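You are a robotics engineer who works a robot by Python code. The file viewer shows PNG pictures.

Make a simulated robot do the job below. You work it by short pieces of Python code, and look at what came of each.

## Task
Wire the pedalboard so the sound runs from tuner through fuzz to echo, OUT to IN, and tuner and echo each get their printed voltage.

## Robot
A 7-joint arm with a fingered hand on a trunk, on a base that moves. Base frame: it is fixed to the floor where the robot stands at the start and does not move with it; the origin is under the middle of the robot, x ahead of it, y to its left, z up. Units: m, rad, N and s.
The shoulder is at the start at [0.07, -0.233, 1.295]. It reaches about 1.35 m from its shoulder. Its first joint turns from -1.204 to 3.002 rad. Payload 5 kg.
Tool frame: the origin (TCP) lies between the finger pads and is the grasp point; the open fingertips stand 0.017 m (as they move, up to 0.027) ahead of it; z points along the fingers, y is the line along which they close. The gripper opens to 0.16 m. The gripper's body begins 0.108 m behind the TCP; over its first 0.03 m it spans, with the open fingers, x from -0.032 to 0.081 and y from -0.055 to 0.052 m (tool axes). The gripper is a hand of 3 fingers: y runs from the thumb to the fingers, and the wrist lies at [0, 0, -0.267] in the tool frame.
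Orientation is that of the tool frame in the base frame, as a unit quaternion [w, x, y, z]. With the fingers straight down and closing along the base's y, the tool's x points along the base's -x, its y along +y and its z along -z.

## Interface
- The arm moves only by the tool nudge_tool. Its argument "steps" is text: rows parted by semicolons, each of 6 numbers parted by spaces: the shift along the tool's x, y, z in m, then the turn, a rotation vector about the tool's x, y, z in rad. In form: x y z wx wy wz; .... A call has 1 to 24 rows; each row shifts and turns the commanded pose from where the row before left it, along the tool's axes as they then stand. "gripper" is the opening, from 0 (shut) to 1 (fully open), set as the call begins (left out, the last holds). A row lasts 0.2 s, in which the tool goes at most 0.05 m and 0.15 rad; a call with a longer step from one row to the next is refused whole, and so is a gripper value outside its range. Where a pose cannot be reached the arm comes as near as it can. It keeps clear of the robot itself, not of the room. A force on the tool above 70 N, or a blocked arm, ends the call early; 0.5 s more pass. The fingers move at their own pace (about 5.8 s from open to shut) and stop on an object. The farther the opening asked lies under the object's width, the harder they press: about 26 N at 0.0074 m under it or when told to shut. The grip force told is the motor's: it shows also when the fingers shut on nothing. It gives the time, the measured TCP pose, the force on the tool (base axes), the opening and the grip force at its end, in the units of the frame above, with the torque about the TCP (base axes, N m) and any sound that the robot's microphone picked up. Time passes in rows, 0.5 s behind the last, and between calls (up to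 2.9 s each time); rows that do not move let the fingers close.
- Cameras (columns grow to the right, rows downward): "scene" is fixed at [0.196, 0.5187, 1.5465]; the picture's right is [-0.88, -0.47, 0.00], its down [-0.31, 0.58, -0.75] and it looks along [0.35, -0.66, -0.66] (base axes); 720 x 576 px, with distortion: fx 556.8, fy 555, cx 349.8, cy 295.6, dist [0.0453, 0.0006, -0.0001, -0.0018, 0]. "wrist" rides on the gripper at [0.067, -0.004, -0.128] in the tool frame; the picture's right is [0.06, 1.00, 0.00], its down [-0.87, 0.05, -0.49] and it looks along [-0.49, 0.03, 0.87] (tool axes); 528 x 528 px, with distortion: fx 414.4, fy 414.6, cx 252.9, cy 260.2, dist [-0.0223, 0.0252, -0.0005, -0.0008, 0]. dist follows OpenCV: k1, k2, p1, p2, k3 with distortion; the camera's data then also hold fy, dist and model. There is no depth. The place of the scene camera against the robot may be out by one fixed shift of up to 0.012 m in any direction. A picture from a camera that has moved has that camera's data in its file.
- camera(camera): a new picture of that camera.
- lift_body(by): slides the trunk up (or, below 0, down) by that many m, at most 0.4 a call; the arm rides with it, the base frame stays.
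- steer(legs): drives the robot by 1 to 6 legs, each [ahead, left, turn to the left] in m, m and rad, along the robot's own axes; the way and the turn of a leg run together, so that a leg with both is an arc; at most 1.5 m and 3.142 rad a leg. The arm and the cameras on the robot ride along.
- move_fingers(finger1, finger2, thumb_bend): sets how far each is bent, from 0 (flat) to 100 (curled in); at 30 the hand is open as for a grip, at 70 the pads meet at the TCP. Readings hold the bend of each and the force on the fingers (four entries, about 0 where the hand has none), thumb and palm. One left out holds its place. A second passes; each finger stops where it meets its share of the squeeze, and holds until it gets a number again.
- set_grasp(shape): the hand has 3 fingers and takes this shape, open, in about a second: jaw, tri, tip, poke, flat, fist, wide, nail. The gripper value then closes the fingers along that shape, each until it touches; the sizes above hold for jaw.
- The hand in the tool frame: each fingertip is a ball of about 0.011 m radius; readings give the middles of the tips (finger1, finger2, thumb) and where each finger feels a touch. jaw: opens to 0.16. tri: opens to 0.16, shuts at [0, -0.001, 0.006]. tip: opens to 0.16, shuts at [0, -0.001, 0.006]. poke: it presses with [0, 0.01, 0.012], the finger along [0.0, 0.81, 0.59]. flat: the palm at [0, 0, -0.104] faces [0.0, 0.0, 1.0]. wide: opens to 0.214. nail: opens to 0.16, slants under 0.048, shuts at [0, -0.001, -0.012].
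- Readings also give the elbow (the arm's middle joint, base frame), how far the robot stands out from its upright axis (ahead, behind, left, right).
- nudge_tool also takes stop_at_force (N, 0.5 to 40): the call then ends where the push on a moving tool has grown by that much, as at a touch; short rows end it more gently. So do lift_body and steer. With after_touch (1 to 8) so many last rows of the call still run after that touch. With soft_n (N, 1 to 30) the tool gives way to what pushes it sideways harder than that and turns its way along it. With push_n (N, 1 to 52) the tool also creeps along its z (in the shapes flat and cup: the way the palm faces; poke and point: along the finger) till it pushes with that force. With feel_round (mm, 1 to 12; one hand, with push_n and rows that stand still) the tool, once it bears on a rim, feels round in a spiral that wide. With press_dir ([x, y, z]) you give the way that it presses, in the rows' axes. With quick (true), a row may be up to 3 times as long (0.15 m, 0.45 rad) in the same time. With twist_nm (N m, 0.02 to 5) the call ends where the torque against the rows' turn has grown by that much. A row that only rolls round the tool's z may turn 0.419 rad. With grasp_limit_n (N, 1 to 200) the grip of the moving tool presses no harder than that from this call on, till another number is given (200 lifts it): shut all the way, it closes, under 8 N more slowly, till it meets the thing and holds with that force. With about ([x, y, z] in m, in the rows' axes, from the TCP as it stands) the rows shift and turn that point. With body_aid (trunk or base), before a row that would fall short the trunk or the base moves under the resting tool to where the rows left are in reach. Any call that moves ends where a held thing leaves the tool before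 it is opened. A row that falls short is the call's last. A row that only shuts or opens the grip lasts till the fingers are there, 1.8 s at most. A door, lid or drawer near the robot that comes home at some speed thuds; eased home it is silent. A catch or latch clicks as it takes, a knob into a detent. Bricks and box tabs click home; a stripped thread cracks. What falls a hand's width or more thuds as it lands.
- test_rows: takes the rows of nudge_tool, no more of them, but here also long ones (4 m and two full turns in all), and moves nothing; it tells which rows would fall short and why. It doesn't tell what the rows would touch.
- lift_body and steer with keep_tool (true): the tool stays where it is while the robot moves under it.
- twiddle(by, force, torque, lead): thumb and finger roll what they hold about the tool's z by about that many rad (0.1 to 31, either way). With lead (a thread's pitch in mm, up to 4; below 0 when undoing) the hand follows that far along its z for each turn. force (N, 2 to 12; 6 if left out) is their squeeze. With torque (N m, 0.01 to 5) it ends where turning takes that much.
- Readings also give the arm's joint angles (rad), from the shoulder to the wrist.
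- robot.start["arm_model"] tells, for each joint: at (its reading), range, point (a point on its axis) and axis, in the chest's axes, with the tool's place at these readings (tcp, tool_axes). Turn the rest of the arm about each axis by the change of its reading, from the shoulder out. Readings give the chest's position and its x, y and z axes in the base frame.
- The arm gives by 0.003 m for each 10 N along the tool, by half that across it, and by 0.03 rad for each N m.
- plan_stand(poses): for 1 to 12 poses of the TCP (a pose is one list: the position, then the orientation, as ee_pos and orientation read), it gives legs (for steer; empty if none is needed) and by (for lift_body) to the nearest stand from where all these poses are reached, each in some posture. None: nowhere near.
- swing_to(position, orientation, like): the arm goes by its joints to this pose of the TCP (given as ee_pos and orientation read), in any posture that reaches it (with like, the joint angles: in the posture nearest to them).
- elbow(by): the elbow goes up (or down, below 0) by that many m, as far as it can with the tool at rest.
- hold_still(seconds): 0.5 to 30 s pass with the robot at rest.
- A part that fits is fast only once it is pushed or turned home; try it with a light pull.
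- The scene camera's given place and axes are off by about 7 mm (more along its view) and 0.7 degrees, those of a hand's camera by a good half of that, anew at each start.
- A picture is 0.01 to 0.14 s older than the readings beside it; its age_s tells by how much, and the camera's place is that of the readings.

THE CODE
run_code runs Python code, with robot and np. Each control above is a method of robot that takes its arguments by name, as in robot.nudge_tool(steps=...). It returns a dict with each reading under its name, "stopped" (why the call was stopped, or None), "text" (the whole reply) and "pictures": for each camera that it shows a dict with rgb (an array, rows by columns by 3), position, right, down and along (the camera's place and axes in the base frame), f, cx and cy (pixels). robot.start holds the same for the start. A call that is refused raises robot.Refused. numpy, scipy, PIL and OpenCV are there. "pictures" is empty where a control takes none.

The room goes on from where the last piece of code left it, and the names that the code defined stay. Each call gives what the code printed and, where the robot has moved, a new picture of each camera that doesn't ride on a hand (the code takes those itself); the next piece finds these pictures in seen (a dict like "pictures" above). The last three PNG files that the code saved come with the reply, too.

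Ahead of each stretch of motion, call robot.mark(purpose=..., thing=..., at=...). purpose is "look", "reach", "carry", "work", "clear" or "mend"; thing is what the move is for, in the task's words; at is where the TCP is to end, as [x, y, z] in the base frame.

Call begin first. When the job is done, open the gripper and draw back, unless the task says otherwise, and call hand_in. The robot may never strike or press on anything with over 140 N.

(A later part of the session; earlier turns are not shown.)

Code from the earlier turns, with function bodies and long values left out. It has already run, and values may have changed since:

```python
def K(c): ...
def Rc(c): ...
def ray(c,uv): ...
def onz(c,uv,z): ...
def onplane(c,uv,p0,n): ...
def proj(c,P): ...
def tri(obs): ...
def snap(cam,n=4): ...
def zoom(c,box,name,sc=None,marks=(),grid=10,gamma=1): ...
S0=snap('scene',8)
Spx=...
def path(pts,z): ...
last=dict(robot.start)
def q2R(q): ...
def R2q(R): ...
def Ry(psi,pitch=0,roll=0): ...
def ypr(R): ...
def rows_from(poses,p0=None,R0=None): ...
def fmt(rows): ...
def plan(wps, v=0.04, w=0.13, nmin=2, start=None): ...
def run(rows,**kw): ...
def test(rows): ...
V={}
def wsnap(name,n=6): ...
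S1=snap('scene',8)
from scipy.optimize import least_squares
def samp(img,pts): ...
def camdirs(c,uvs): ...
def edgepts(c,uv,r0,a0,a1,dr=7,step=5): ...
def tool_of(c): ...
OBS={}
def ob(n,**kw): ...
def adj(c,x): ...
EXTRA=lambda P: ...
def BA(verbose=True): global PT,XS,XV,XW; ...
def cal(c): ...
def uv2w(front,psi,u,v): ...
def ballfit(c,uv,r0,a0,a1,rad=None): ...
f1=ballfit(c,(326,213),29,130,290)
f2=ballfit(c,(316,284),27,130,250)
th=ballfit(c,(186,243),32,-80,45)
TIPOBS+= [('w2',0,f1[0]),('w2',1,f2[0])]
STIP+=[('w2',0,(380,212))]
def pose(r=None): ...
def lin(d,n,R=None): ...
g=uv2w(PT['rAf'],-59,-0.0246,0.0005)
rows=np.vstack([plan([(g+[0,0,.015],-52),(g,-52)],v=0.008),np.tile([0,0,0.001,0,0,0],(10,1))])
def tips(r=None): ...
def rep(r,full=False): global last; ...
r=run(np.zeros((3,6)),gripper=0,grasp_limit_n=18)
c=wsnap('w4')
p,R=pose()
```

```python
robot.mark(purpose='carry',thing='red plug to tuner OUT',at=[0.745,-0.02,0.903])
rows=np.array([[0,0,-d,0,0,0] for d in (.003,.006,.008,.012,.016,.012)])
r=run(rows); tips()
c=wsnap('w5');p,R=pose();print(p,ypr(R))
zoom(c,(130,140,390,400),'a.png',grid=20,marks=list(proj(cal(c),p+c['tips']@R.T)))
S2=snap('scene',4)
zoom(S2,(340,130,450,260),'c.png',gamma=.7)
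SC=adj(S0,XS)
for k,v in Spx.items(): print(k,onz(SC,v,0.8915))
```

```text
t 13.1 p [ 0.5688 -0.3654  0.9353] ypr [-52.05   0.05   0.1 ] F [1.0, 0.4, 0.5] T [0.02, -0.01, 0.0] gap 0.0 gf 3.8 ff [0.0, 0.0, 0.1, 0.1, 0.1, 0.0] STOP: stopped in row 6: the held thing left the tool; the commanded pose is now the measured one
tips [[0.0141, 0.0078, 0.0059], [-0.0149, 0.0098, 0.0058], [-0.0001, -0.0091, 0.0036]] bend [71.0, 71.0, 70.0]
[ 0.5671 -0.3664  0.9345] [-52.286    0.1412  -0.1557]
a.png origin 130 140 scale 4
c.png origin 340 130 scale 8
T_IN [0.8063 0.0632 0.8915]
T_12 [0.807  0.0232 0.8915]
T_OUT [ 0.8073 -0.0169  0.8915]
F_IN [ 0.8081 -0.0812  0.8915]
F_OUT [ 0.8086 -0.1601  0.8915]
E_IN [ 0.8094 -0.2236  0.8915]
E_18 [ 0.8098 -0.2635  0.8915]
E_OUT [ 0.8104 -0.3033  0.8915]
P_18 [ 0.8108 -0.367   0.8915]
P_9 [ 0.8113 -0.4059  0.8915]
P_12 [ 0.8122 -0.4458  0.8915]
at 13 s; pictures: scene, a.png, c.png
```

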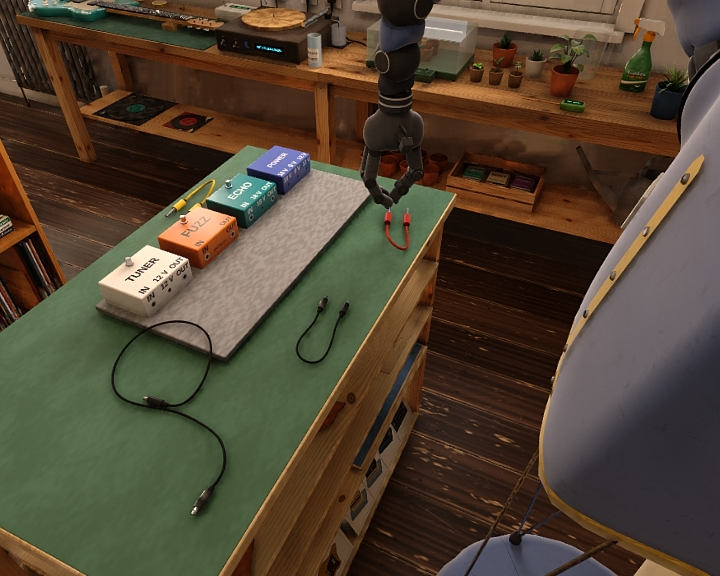

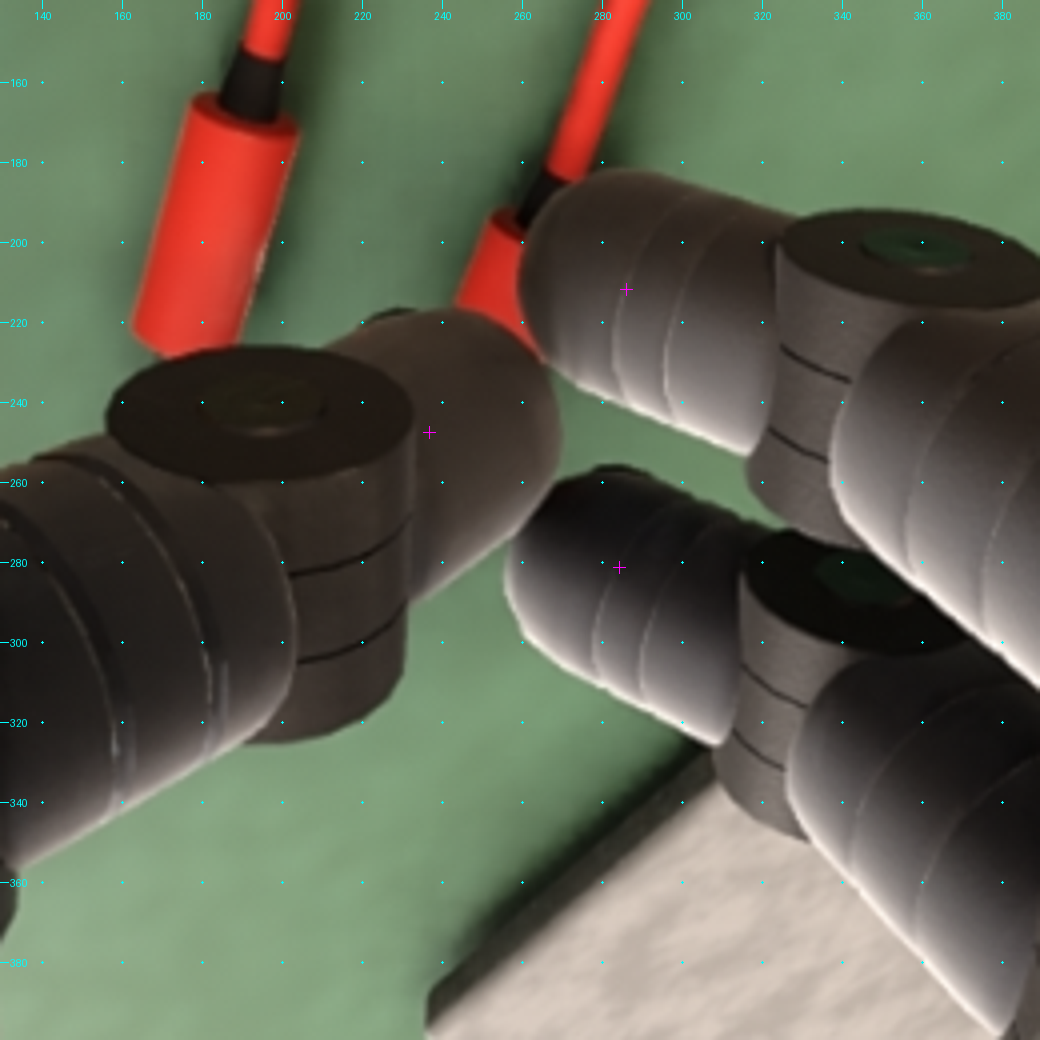

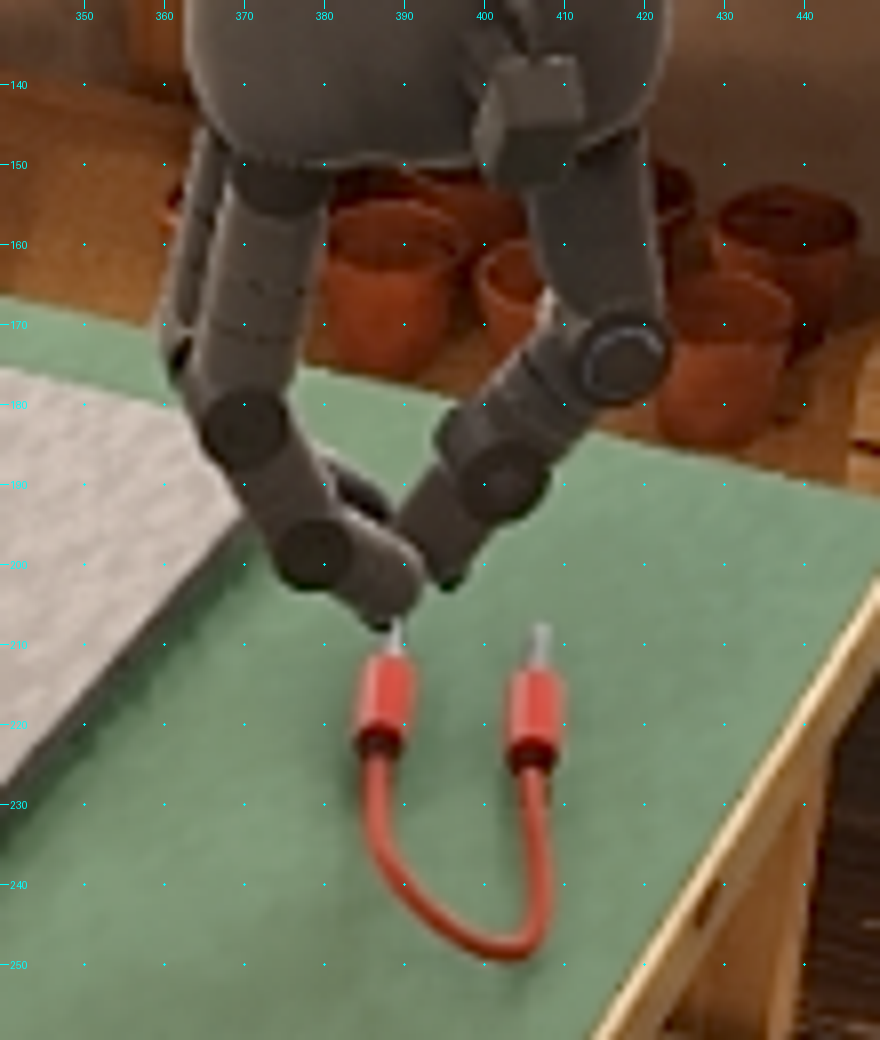

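```python
def intool(c,uv,n,d):
    p,R=tool_of(c); n=np.array(n,float); return R.T@(onplane(cal(c),uv,p+R@(n*d),R@n)-p)
for k,Sx,pts in [('w1',S1,[('thumb dip',(82.5,238.5),(423,154)),('f1 dip',(455.5,221),(366.3,158))]),('w2',S0,[('thumb dip',(142,237.5),(410.5,197.5)),('f1 dip',(400,204.5),(372,208.5)),('f1 pip',(515,267),(365.5,192.3))])]:
    c=V[k];p,R=tool_of(c)
    for n,a,b in pts:
        P,e=tri([(cal(c),a),(SC,b)]); print(k,n,R.T@(P-p),e)
p,R=tool_of(V['w1'])
zoom(S1,(355,135,435,175),'a.png',gamma=.5,marks=proj(SC,p+V['w1']['tips']@R.T))
zoom(V['w1'],(140,200,380,320),'b.png',gamma=.5)
zoom(V['w0'],(0,180,528,380),'c.png',gamma=.5,grid=50)
```

```text
w1 thumb dip [ 0.0123 -0.0546 -0.0193] [0.0006866523532908829, 0.0006866523532908125]
w1 f1 dip [ 0.0247  0.0548 -0.021 ] [0.00037803233047772894, 0.0003780323304775803]
w2 thumb dip [ 0.014  -0.0377 -0.0201] [0.0006908258876459225, 0.00069082588764591]
w2 f1 dip [ 0.0251  0.0415 -0.0111] [0.00045354777878248403, 0.0004535477787825931]
w2 f1 pip [ 0.0261  0.0557 -0.0501] [0.00027517206771634394, 0.0002751720677162419]
a.png origin 355 135 scale 13
b.png origin 140 200 scale 4
c.png origin 0 180 scale 2
at 13 s; pictures: a.png, b.png, c.png
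```

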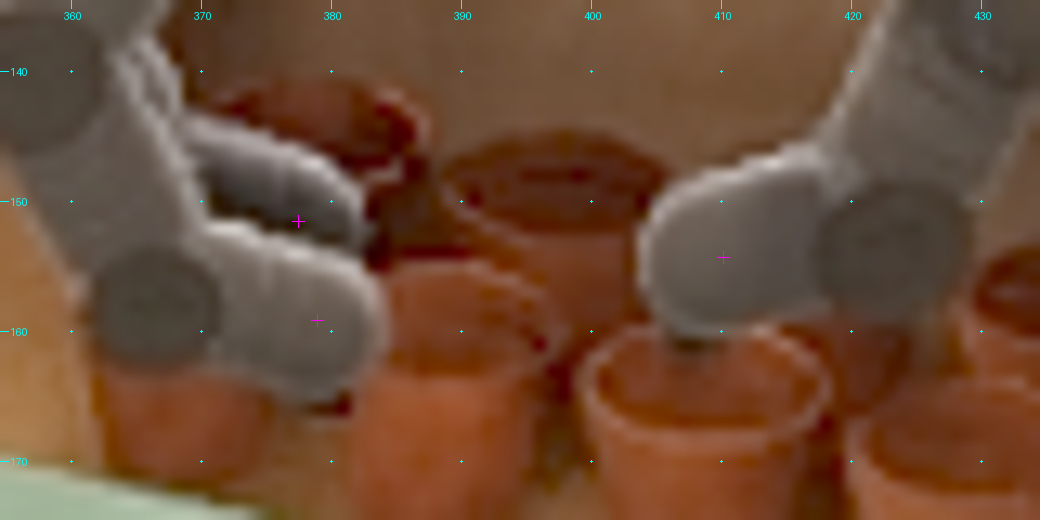

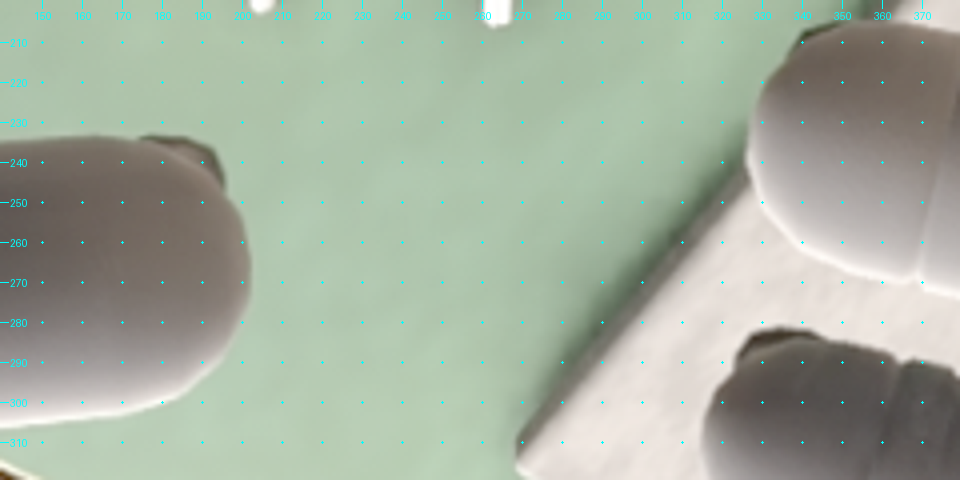

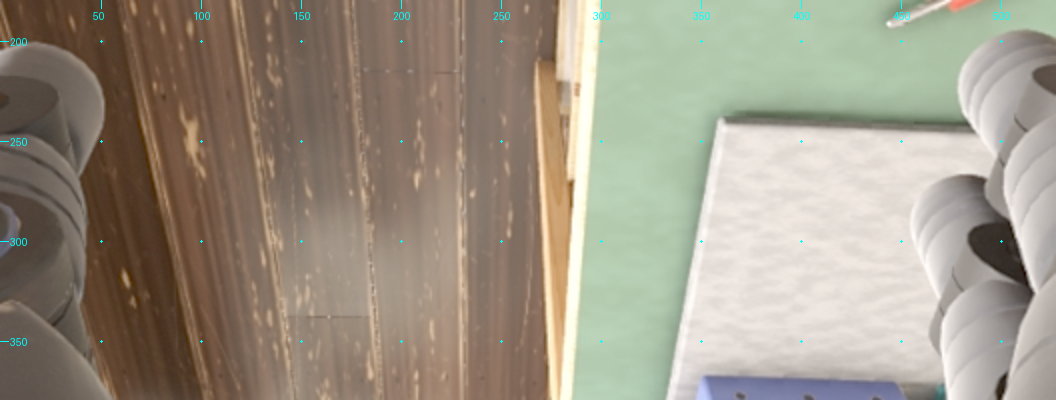

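```python
robot.mark(purpose='mend',thing='red plug that slipped out, grip anew with the nails',at=[0.568,-0.375,0.862])
rep(robot.set_grasp(shape='nail'))
c=wsnap('w6')
# model-based fit of a plug (cylinder body) to picture edges
PL={'jack':dict(r=0.007,L=0.033,pr=0.0032,pl=0.029),'dc':dict(r=0.0055,L=0.026,pr=0.00275,pl=0.0095)}
def axis_of(psi,pit=0):
    a,b=np.radians([psi,pit]); return np.array([np.cos(a)*np.cos(b),np.sin(a)*np.cos(b),np.sin(b)])
def outline(cc,f,a,m,n=9):
    o=cc['position']; out={}
    w=o-f; w=w-a*(w@a); D=np.linalg.norm(w); w/=D; s=np.cross(a,w)
    def side(r,us,sg): k=r/D; return np.array([f+a*u+r*(k*w+sg*np.sqrt(1-k*k)*s) for u in us])
    us=np.linspace(-m['L']+.002,-.002,n)
    out['L']=side(m['r'],us,1);out['R']=side(m['r'],us,-1)
    t=np.radians(np.linspace(-70,70,n))
    arc=np.cos(t)[:,None]*w+np.sin(t)[:,None]*s
    out['F']=f+m['r']*arc; out['B']=f-a*m['L']+m['r']*arc
    us=np.linspace(.003,m['pl'],5)
    out['pL']=side(m['pr'],us,1);out['pR']=side(m['pr'],us,-1);out['T']=f+a*m['pl']+m['pr']*arc[::2]
    return {k:proj(cc,v) for k,v in out.items()}
zoom(c,(130,130,330,330),'a.png',grid=10)
```

```text
t 14.0 p [ 0.5688 -0.3654  0.9354] ypr [-52.05   0.1   -0.05] F [-0.7, -1.0, -0.7] T [0.01, -0.01, 0.0] gap 0.1602 gf 0.1 ff [0.1, 0.1, 0.0, 0.1, 0.0, 0.0] STOP: 
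a.png origin 130 130 scale 5
at 14 s; pictures: scene, a.png
```

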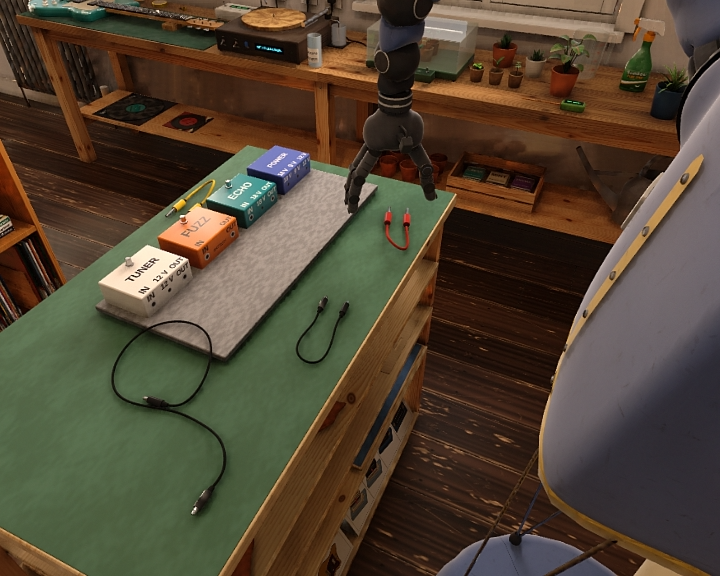

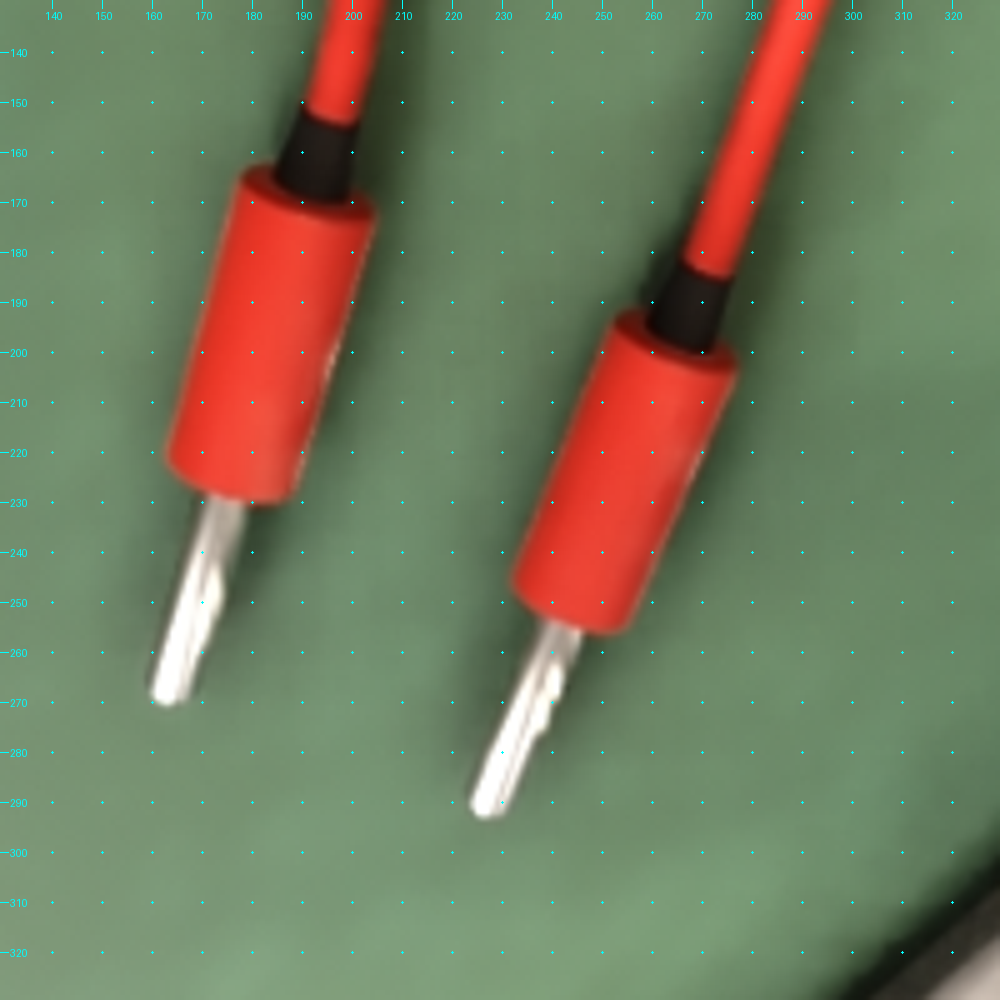

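```python
import inspect
ob('rAb',w3=(267.7,217.5,.8)); ob('rAf',w3=(252.8,287.3,.8)); ob('rAtip',w3=(240.8,341.8,.8))
SIGV=np.r_[[.0007]*3,[.001]*3]
def BA(verbose=True,show_pts=None):
    global XW,XS,XV,PT,SC
    names=[n for n in OBS]; vs=sorted({k for n in names for k in OBS[n] if k!='S'}|{t[0] for t in TIPOBS})
    P0=[]
    for n in names:
        o=[(SC if k=='S' else cal(V[k]),v[:2]) for k,v in OBS[n].items()]
        P0.append(PT[n] if n in PT else tri(o)[0] if len(o)>1 else onz(*o[0],0.8915))
    def unpack(x): return x[:6],x[6:12],dict(zip(vs,x[12:12+6*len(vs)].reshape(-1,6))),dict(zip(names,x[12+6*len(vs):].reshape(-1,3)))
    byv={k:[n for n in names if k in OBS[n]] for k in vs+['S']}
    TO=[(k,tool_of(V[k])[0]+tool_of(V[k])[1]@V[k]['tips'][i],uv,i) for k,i,uv in TIPOBS]
    SO=[(k,tool_of(V[k])[0]+tool_of(V[k])[1]@V[k]['tips'][i],uv,i) for k,i,uv in STIP]
    def res(x,show=False):
        xw,xs,xv,P=unpack(x); C={k:adj(V[k],xw+xv[k]) for k in vs}; C['S']=adj(S0,xs)
        r=[xw/np.r_[[.004]*3,[.008]*3],xs/np.r_[[.012]*3,[.014]*3]]+[xv[k]/SIGV for k in vs]
        for k,ns in byv.items():
            if not ns: continue
            o=np.array([OBS[n][k] for n in ns]); e=(proj(C[k],[P[n] for n in ns])-o[:,:2])
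            r.append((e/o[:,2:]).ravel())
            if show: print(k,'rms',np.sqrt((e**2).mean()).round(2),[(n,ee.round(1).tolist()) for n,ee in zip(ns,e) if np.abs(ee).max()>1.2])
        for k,X,uv,i in TO:
            e=proj(adj(V[k],xw),X)[0]-uv; r.append(e/2.5)
        for k,X,uv,i in SO:
            e=proj(C['S'],X)[0]-uv; r.append(e/1.)
        r.append(np.array(EXTRA(P),float))
        return np.concatenate(r)
    s=least_squares(res,np.r_[XW,XS,np.ravel([XV.get(k,np.zeros(6)) for k in vs]),np.ravel(P0)],x_scale=0.001,loss='soft_l1',f_scale=2,max_nfev=25)
    XW,XS,XV,PT=unpack(s.x); sd=unpack(np.sqrt(np.diag(np.linalg.pinv(s.jac.T@s.jac)))); SC=adj(S0,XS)
    res(s.x,verbose); print('XW',XW,sd[0]);print('XS',XS,sd[1])
    for n in names:
        if show_pts is None or show_pts(n): print(n,PT[n],sd[3][n])
for k,v in Spx.items(): ob(k,S=v+(0.4,))
SOCK=list(Spx)
def EXTRA(P):
    z=np.array([P[k][2] for k in SOCK]); A=P['T_IN'];B=P['P_12']; d=(B-A)[:2]; d=d/np.linalg.norm(d)
    off=[(P[k]-A)[0]*d[1]-(P[k]-A)[1]*d[0] for k in SOCK]
    gaps=np.array([np.linalg.norm(P[a]-P[b])/n for a,b,n in [('T_IN','T_12',1),('T_12','T_OUT',1),('F_IN','F_OUT',2),('E_IN','E_18',1),('E_18','E_OUT',1),('P_18','P_9',1),('P_9','P_12',1)]])
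    return np.r_[(z-z.mean())/.0002,np.array(off)/.0005,(gaps-gaps.mean())/.0002,(np.mean([P[k][2] for k in('rAf','rAb','rBf','rBb')])-0.8665)/.0008]
BA()
c=cal(V['w6']); ZT=0.8595
A=[onz(c,uv,ZT+.007) for uv in [(227,291.7),(243.7,249.7),(264.8,197.7)]];B=[onz(c,uv,ZT+.007) for uv in [(163.3,269.3),(175.5,224.7),(191.3,168.2)]]
def heading(a,b): return np.degrees(np.arctan2(*(a-b)[1::-1]))
print(A,heading(A[0],A[2]),heading(A[1],A[2]),np.linalg.norm(A[1]-A[2]),np.linalg.norm(A[1]-A[0]));print(B,heading(B[0],B[2]),np.linalg.norm(A[2]-B[2]))
```

```text
w0 rms 0.15 []
w1 rms 0.12 []
w2 rms 0.16 []
w3 rms 0.22 []
S rms 0.14 []
XW [-0.0015 -0.0011 -0.0048 -0.0075  0.012  -0.0021] [0.0007 0.0008 0.0015 0.0044 0.0036 0.0047]
XS [ 0.0011  0.0099  0.01    0.0158 -0.0011 -0.0034] [0.0073 0.007  0.0067 0.0062 0.0061 0.0063]
P_12 [ 0.8125 -0.4469  0.8922] [0.0017 0.0014 0.0019]
P_9 [ 0.8119 -0.4071  0.8922] [0.0015 0.0014 0.0019]
P_18 [ 0.8112 -0.3672  0.8922] [0.0015 0.0015 0.0019]
ptfl [ 0.8118 -0.349   0.9185] [0.0019 0.0018 0.0021]
ptfr [ 0.8138 -0.4656  0.9176] [0.0023 0.0016 0.0025]
ptbr [ 0.9047 -0.465   0.9193] [0.003  0.0019 0.0028]
ptbl [ 0.9035 -0.3468  0.9185] [0.0026 0.0021 0.0025]
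bfr [ 0.6488 -0.4827  0.8722] [0.001  0.001  0.0012]
tbr [ 1.0383 -0.5297  0.8579] [0.0052 0.0035 0.0047]
tfr [ 0.4908 -0.5525  0.8583] [0.0017 0.0019 0.003 ]
rAtip [ 0.5945 -0.4114  0.8655] [0.0008 0.0008 0.001 ]
rBtip [ 0.5603 -0.4319  0.8664] [0.0009 0.0009 0.0012]
rAf [ 0.5798 -0.3867  0.8649] [0.0007 0.0007 0.0009]
rAb [ 0.5629 -0.3588  0.8672] [0.0007 0.0008 0.0009]
rBf [ 0.5454 -0.4072  0.8655] [0.0008 0.0009 0.0009]
rBb [ 0.5287 -0.3791  0.8669] [0.0008 0.0008 0.0009]
T_IN [0.8048 0.0632 0.8922] [0.0038 0.0039 0.0019]
T_12 [0.8055 0.0233 0.8922] [0.0035 0.0037 0.0019]
T_OUT [ 0.806  -0.0165  0.8922] [0.0032 0.0035 0.0019]
F_IN [ 0.807  -0.0808  0.8922] [0.0027 0.0032 0.0019]
F_OUT [ 0.8082 -0.1605  0.8922] [0.0022 0.0029 0.0019]
E_IN [ 0.8091 -0.2239  0.8922] [0.0018 0.0024 0.0019]
E_18 [ 0.8097 -0.2638  0.8922] [0.0017 0.0022 0.0019]
E_OUT [ 0.8103 -0.3037  0.8922] [0.0015 0.0021 0.0019]
[array([ 0.593 , -0.4251,  0.8665]), array([ 0.5826, -0.398 ,  0.8665]), array([ 0.5714, -0.3683,  0.8665])] -69.21318036531778 -69.38842951584117 0.0318193840240113 0.02902080274400394
[array([ 0.5568, -0.4372,  0.8665]), array([ 0.546 , -0.4105,  0.8665]), array([ 0.534 , -0.3806,  0.8665])] -68.06001364991906 0.03937828091462445
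at 14 s; pictures: none, as the robot has not moved
```

```python
fA=A[1]; psiA=-69.3
g=uv2w(fA,psiA,-0.0243,-0.0007); e=(psiA+6,0,-11.5)
g[2]=0.884
r=run(plan([(g,e)],v=0.005,nmin=12),gripper=0.022/0.16); tips()
c=wsnap('w7');p,R=pose();print(p,ypr(R),g)
o=outline(cal(c),fA,axis_of(psiA),PL['jack'])
zoom(c,(130,140,390,400),'a.png',grid=20,marks=list(np.vstack(list(o.values())))+list(proj(cal(c),p+c['tips']@R.T)))
```

```text
t 16.9 p [ 0.5751 -0.374   0.8838] ypr [-63.14   0.04 -11.34] F [-0.1, -0.2, -0.1] T [0.0, 0.0, 0.0] gap 0.0215 gf 0.1 ff [0.0, 0.0, 0.0, 0.1, 0.1, 0.0] STOP: 
tips [[0.0154, 0.0195, -0.0114], [-0.0148, 0.0192, -0.0122], [0.0002, -0.0223, -0.0142]] bend [71.0, 71.0, 55.0]
[ 0.5741 -0.3741  0.8841] [-63.1711   0.054  -11.3317] [ 0.5734 -0.3756  0.884 ]
a.png origin 130 140 scale 4
at 17 s; pictures: scene, a.png
```

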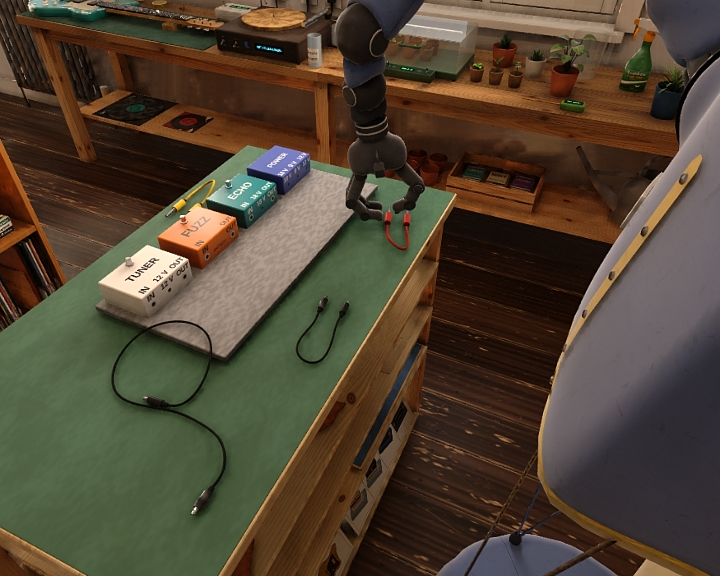

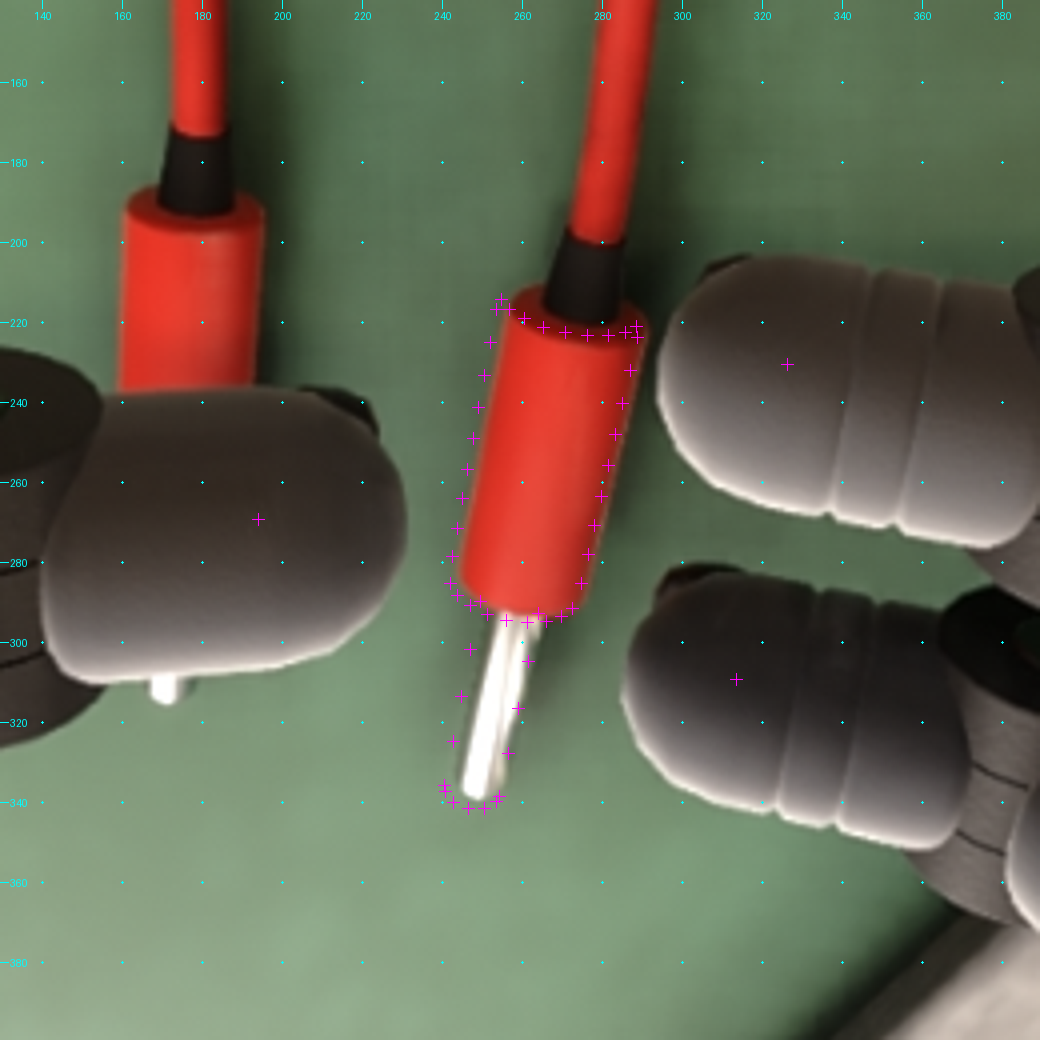

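```python
PL['jack']=dict(r=0.0066,L=0.032,pr=0.0024,pl=0.029)
c=cal(V['w7']); b=onz(c,(274.2,218.4),ZT+.0067); t=onz(c,(249.8,337),ZT+.0067); psiA=heading(t,b); fA=b+axis_of(psiA)*.032; print(fA,psiA,np.linalg.norm(t-b))
g=uv2w(fA,psiA,-0.0243,-0.0003); e=(psiA+6,0,-9); g[2]=0.866
rows=np.vstack([plan([(g,e)],v=0.006),lin([0,0,-.008],8,Ry(*e))])
r=run(rows,stop_at_force=2.5); tips()
c=wsnap('w8');p,R=pose();print(p,ypr(R),g)
o=outline(cal(c),fA,axis_of(psiA),PL['jack'])
zoom(c,(130,140,390,400),'a.png',grid=20,marks=list(np.vstack(list(o.values())))+list(proj(cal(c),p+c['tips']@R.T)))
```

```text
[ 0.5836 -0.3979  0.8662] -69.26570266050489 0.060658326958206825
t 19.5 p [ 0.5757 -0.3758  0.8625] ypr [-63.15  -0.27  -8.99] F [0.7, 0.0, 0.2] T [-0.02, 0.03, 0.03] gap 0.0213 gf 0.0 ff [0.1, 0.0, 0.0, 0.1, 0.4, 0.0] STOP: stopped in row 10: the force on the tool changed by as much as was asked; the commanded pose now lies on the row's line, as far along as the tool got
   touch : [None, None, [-0.0005, -0.0383, -0.0054]]
tips [[0.0149, 0.021, -0.0121], [-0.0154, 0.0207, -0.011], [-0.0003, -0.0238, -0.0134]] bend [70.0, 70.0, 55.0]
[ 0.5728 -0.377   0.8633] [-63.2418  -0.2872  -9.0902] [ 0.5747 -0.3752  0.866 ]
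a.png origin 130 140 scale 4
at 20 s; pictures: scene, a.png
```

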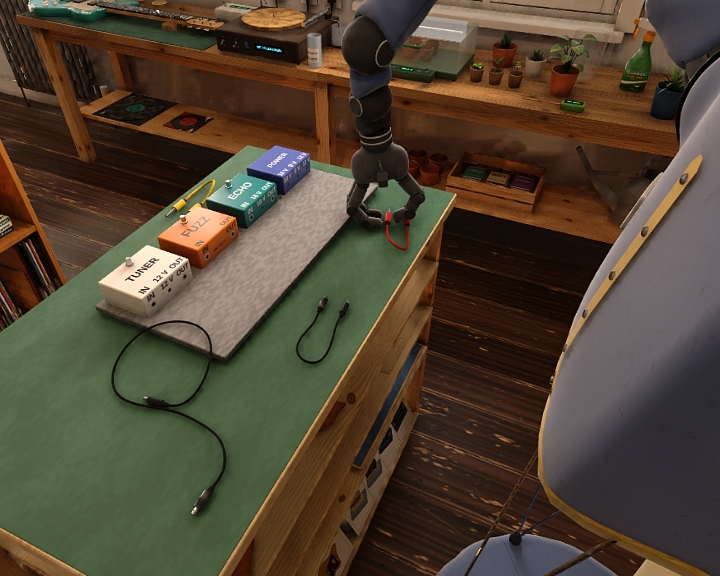

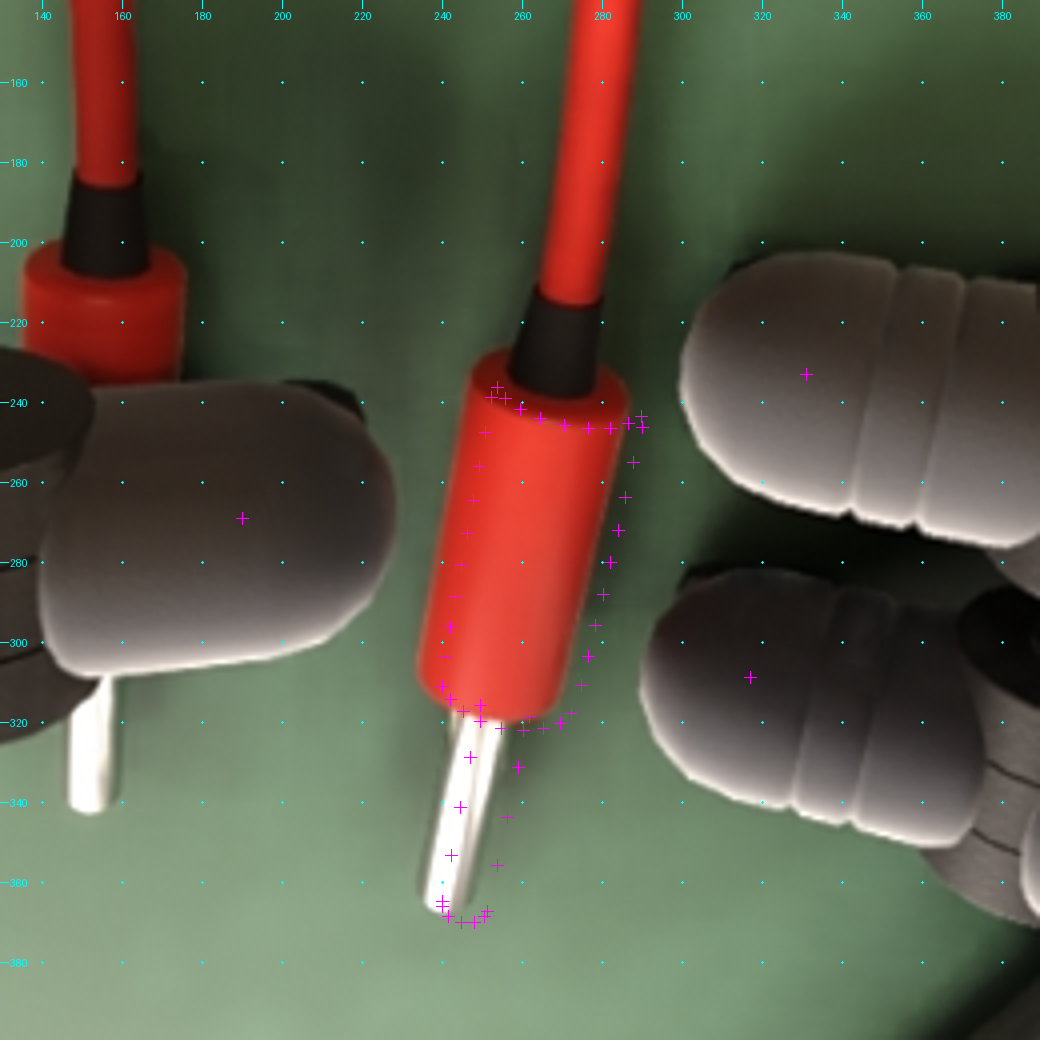

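```python
r=run(np.zeros((4,6)),gripper=0,grasp_limit_n=8,push_n=3); tips()
c=wsnap('w9');p,R=pose();print(p,ypr(R))
zoom(c,(130,140,390,400),'a.png',grid=20,marks=list(proj(cal(c),p+c['tips']@R.T)))
```

```text
t 22.2 p [ 0.5743 -0.3763  0.8605] ypr [-63.15  -0.27  -8.99] F [0.8, -0.2, 2.7] T [0.0, 0.0, 0.02] gap 0.0049 gf 7.8 ff [4.6, 4.5, 0.0, 0.1, 8.3, 0.0] STOP: 
   mean force : [0.08, 0.06, 2.61]
   touch : [[0.0101, 0.0042, -0.005], [-0.0124, 0.0038, -0.0058], [-0.0031, -0.0082, -0.0064]]
tips [[0.0149, 0.0111, -0.0121], [-0.0149, 0.0119, -0.0126], [0.0003, -0.0167, -0.0125]] bend [74.0, 74.0, 59.0]
[ 0.5743 -0.3767  0.8617] [-63.2466  -0.2251  -8.9922]
a.png origin 130 140 scale 4
at 22 s; pictures: scene, a.png
```

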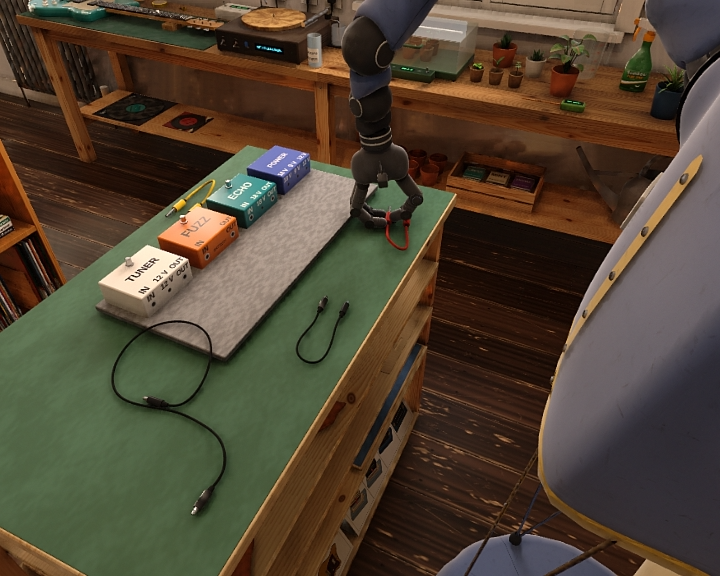

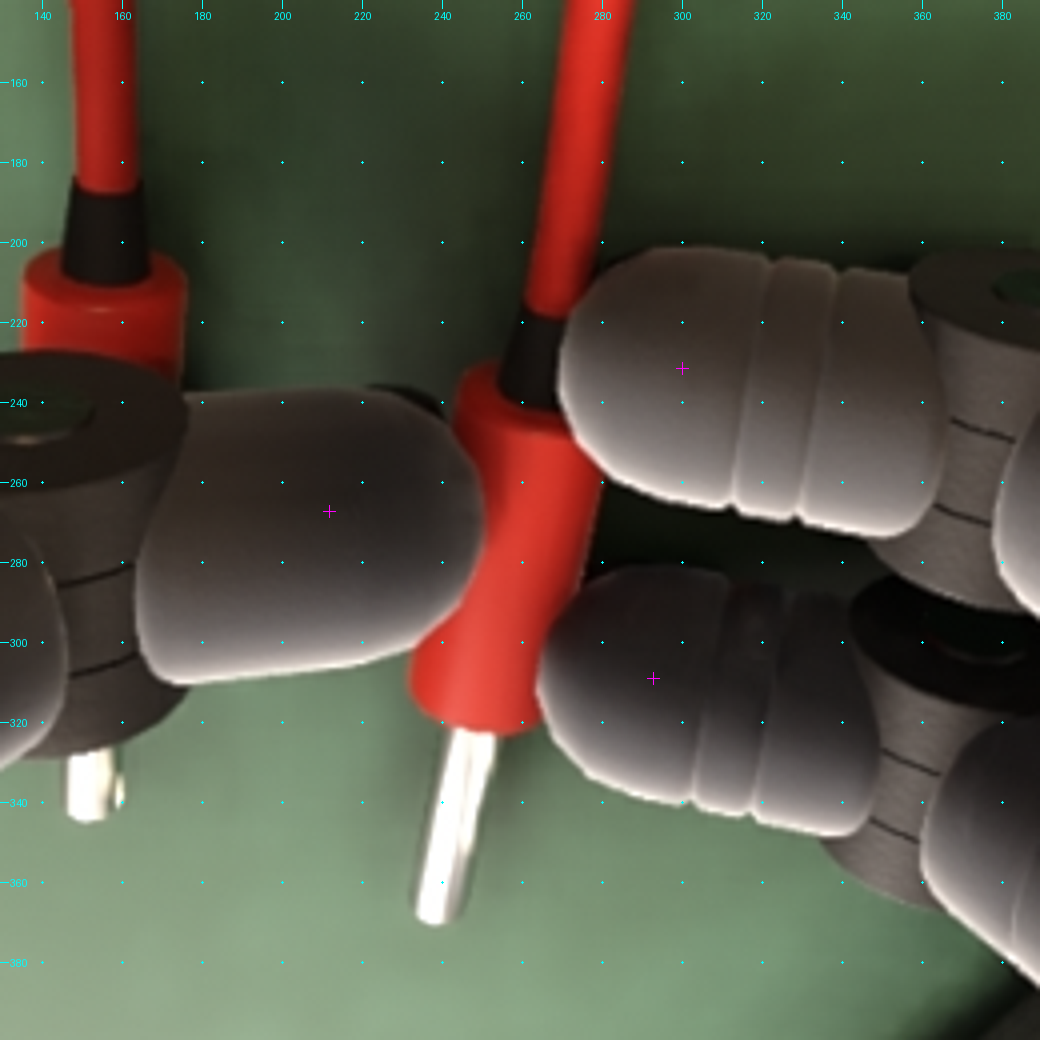

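```python
robot.mark(purpose='carry',thing='red plug to tuner OUT',at=[0.745,-0.017,0.889])
R=pose()[1]
r=run(np.vstack([lin([0,0,d],1,R) for d in (.004,.008,.008,.008,.006)])); tips()
c=wsnap('w10');p,R=pose();print(p,ypr(R))
zoom(c,(90,100,430,440),'a.png',grid=20,marks=list(proj(cal(c),p+c['tips']@R.T)))
S2=snap('scene',4)
zoom(S2,(340,150,450,260),'c.png',gamma=.7)
```

```text
t 23.6 p [ 0.5754 -0.3764  0.8953] ypr [-63.15  -0.27  -8.99] F [0.5, 0.1, -0.2] T [0.0, 0.03, 0.0] gap 0.0039 gf 5.8 ff [2.7, 3.2, 0.1, 0.0, 5.5, 0.0] STOP: 
   touch : [[0.0118, 0.0037, -0.0056], [-0.0131, 0.004, -0.0066], [-0.0035, -0.007, -0.0048]]
tips [[0.0149, 0.0111, -0.0121], [-0.0149, 0.0119, -0.0126], [0.0003, -0.0167, -0.0125]] bend [74.0, 74.0, 59.0]
[ 0.574  -0.3758  0.8939] [-63.207   -0.2397  -9.0585]
a.png origin 90 100 scale 3
c.png origin 340 150 scale 10
at 24 s; pictures: scene, a.png, c.png
```

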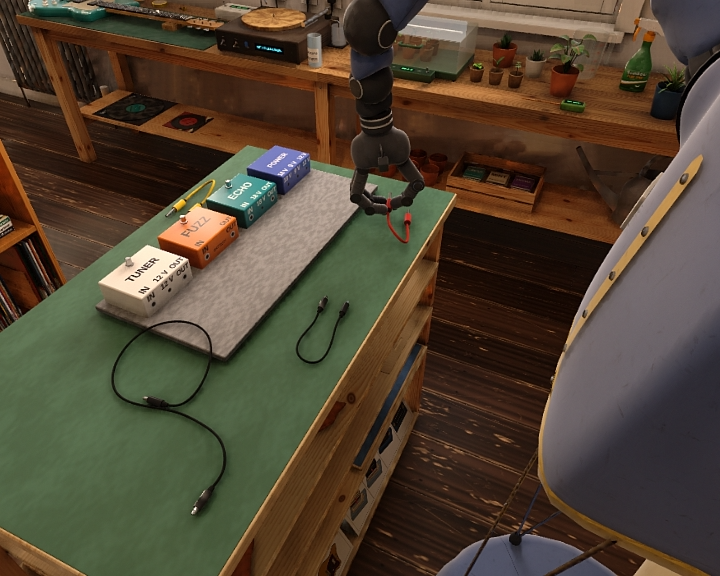

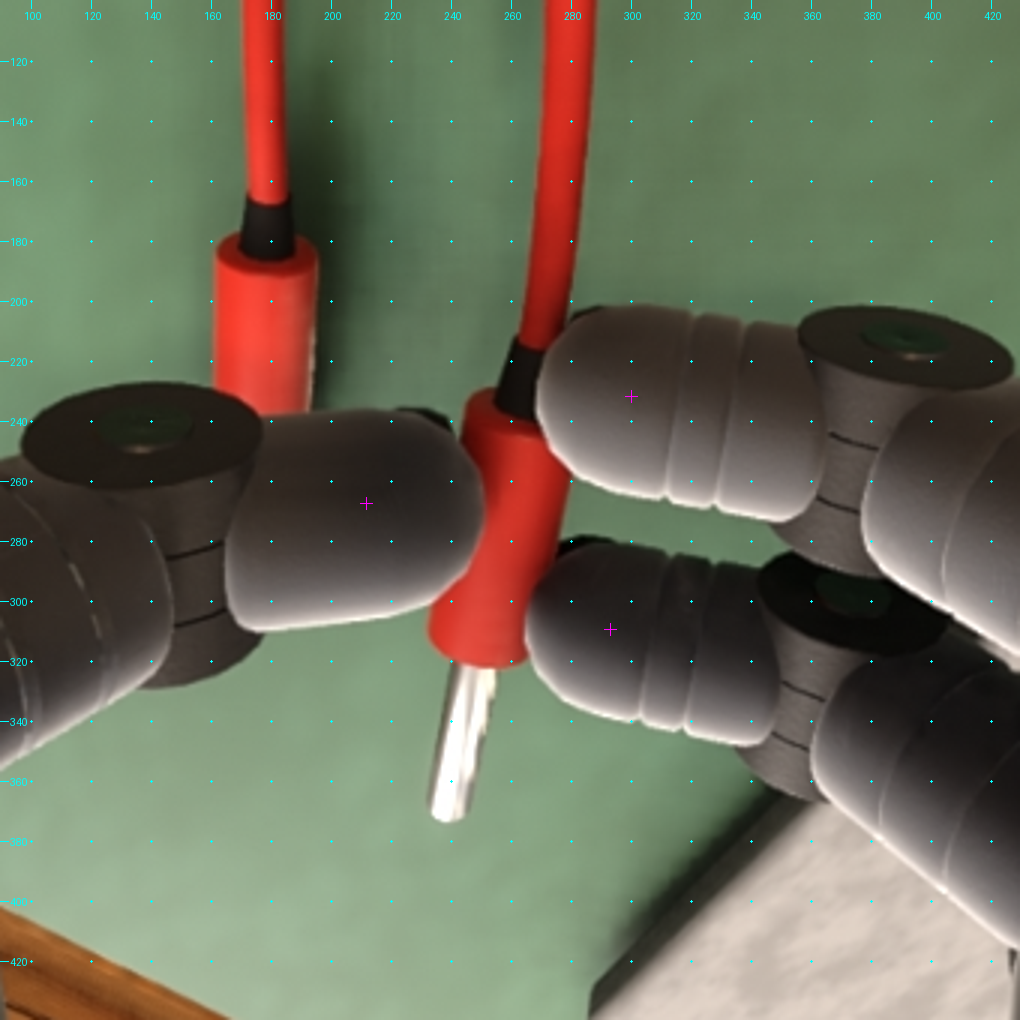

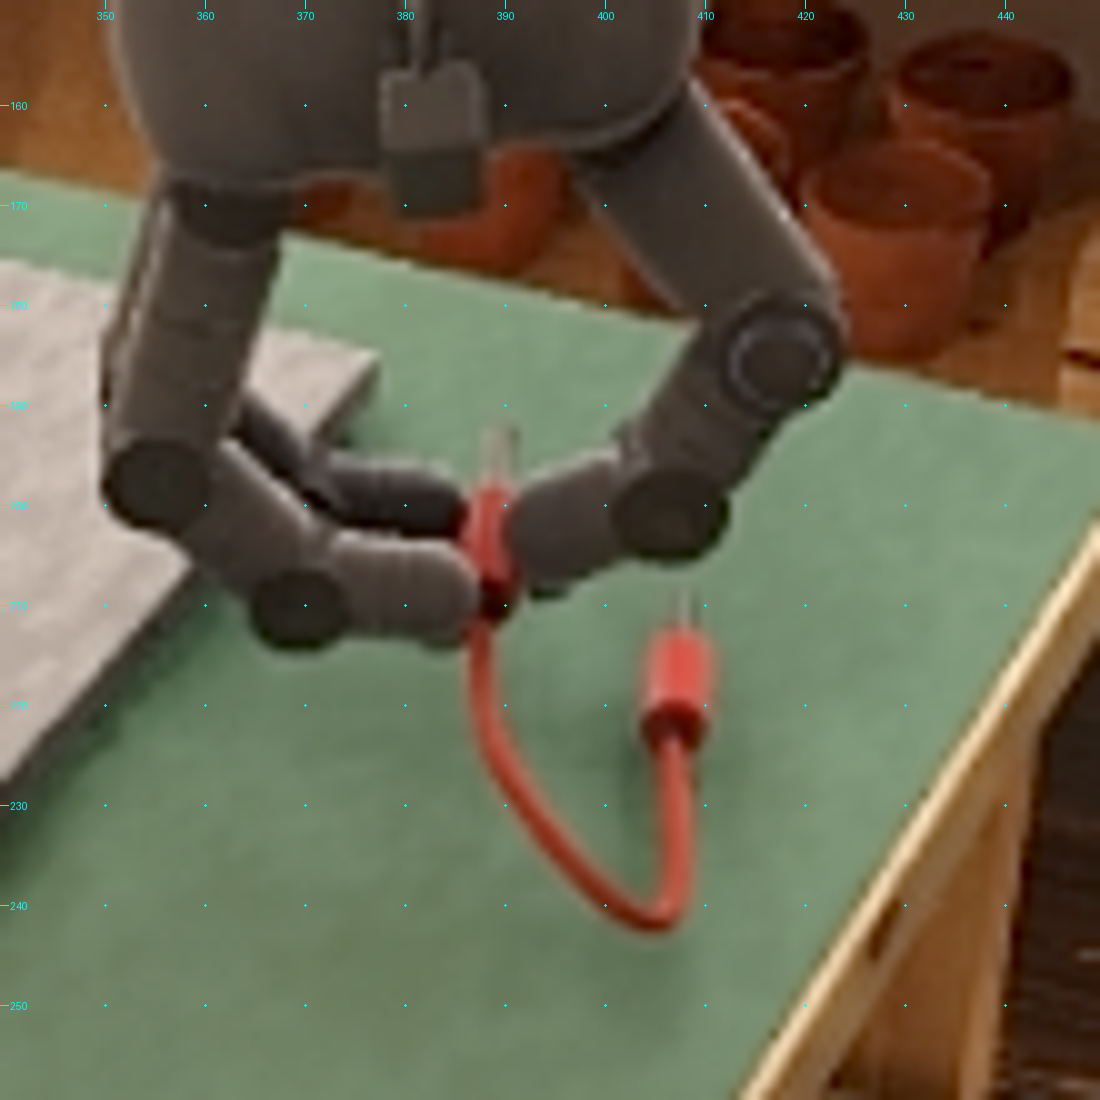

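```python
rows=plan([((0.585,-0.365,0.97),(-55,0,-7)),((0.64,-0.27,1.02),(-25,0,-3)),((0.68,-0.12,1.02),(6,2,0))],v=0.03,w=0.1)
test(rows)
r=run(rows); tips()
c=wsnap('w11');p,R=pose();print(p,ypr(R))
zoom(c,(0,0,528,528),'a.png',grid=50,marks=proj(cal(c),[PT[k] for k in SOCK]))
S2=snap('scene',4)
zoom(S2,(170,130,350,310),'c.png',gamma=.7)
```

```text
15 would fall short: row 15 (row 15: joint 1, 2 at its end (1 is at the shoulder); short by 0.005 m and 0.017 rad; another posture of the arm reaches the last pose; with body_aid the robot looks for a place from which the rows are in reach)
fingertips at the last pose, as now bent (base frame): [[0.665, -0.112, 1.034], [0.695, -0.107, 1.033], [0.683, -0.137, 1.034]]
t 27.2 p [ 0.6794 -0.127   1.0214] ypr [4.93 1.48 0.29] F [-1.1, -0.8, -0.4] T [-0.03, 0.0, 0.02] gap 0.0036 gf 6.1 ff [3.0, 3.4, 0.0, 0.0, 5.8, 0.0] STOP: 
   touch : [[0.0108, 0.0042, -0.0027], [-0.0116, 0.0035, -0.0042], [-0.0042, -0.0072, -0.0049]]
   out of reach, approached as far as the arm can : row 15 (row 15: joint 1, 2 at its end (1 is at the shoulder); short by 0.007 m and 0.017 rad)
tips [[0.0149, 0.0111, -0.0121], [-0.0149, 0.0119, -0.0126], [0.0003, -0.0167, -0.0125]] bend [74.0, 74.0, 59.0]
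[ 0.6769 -0.1272  1.0211] [4.7912 1.5687 0.369 ]
a.png origin 0 0 scale 2
c.png origin 170 130 scale 6
at 27 s; pictures: scene, a.png, c.png
```

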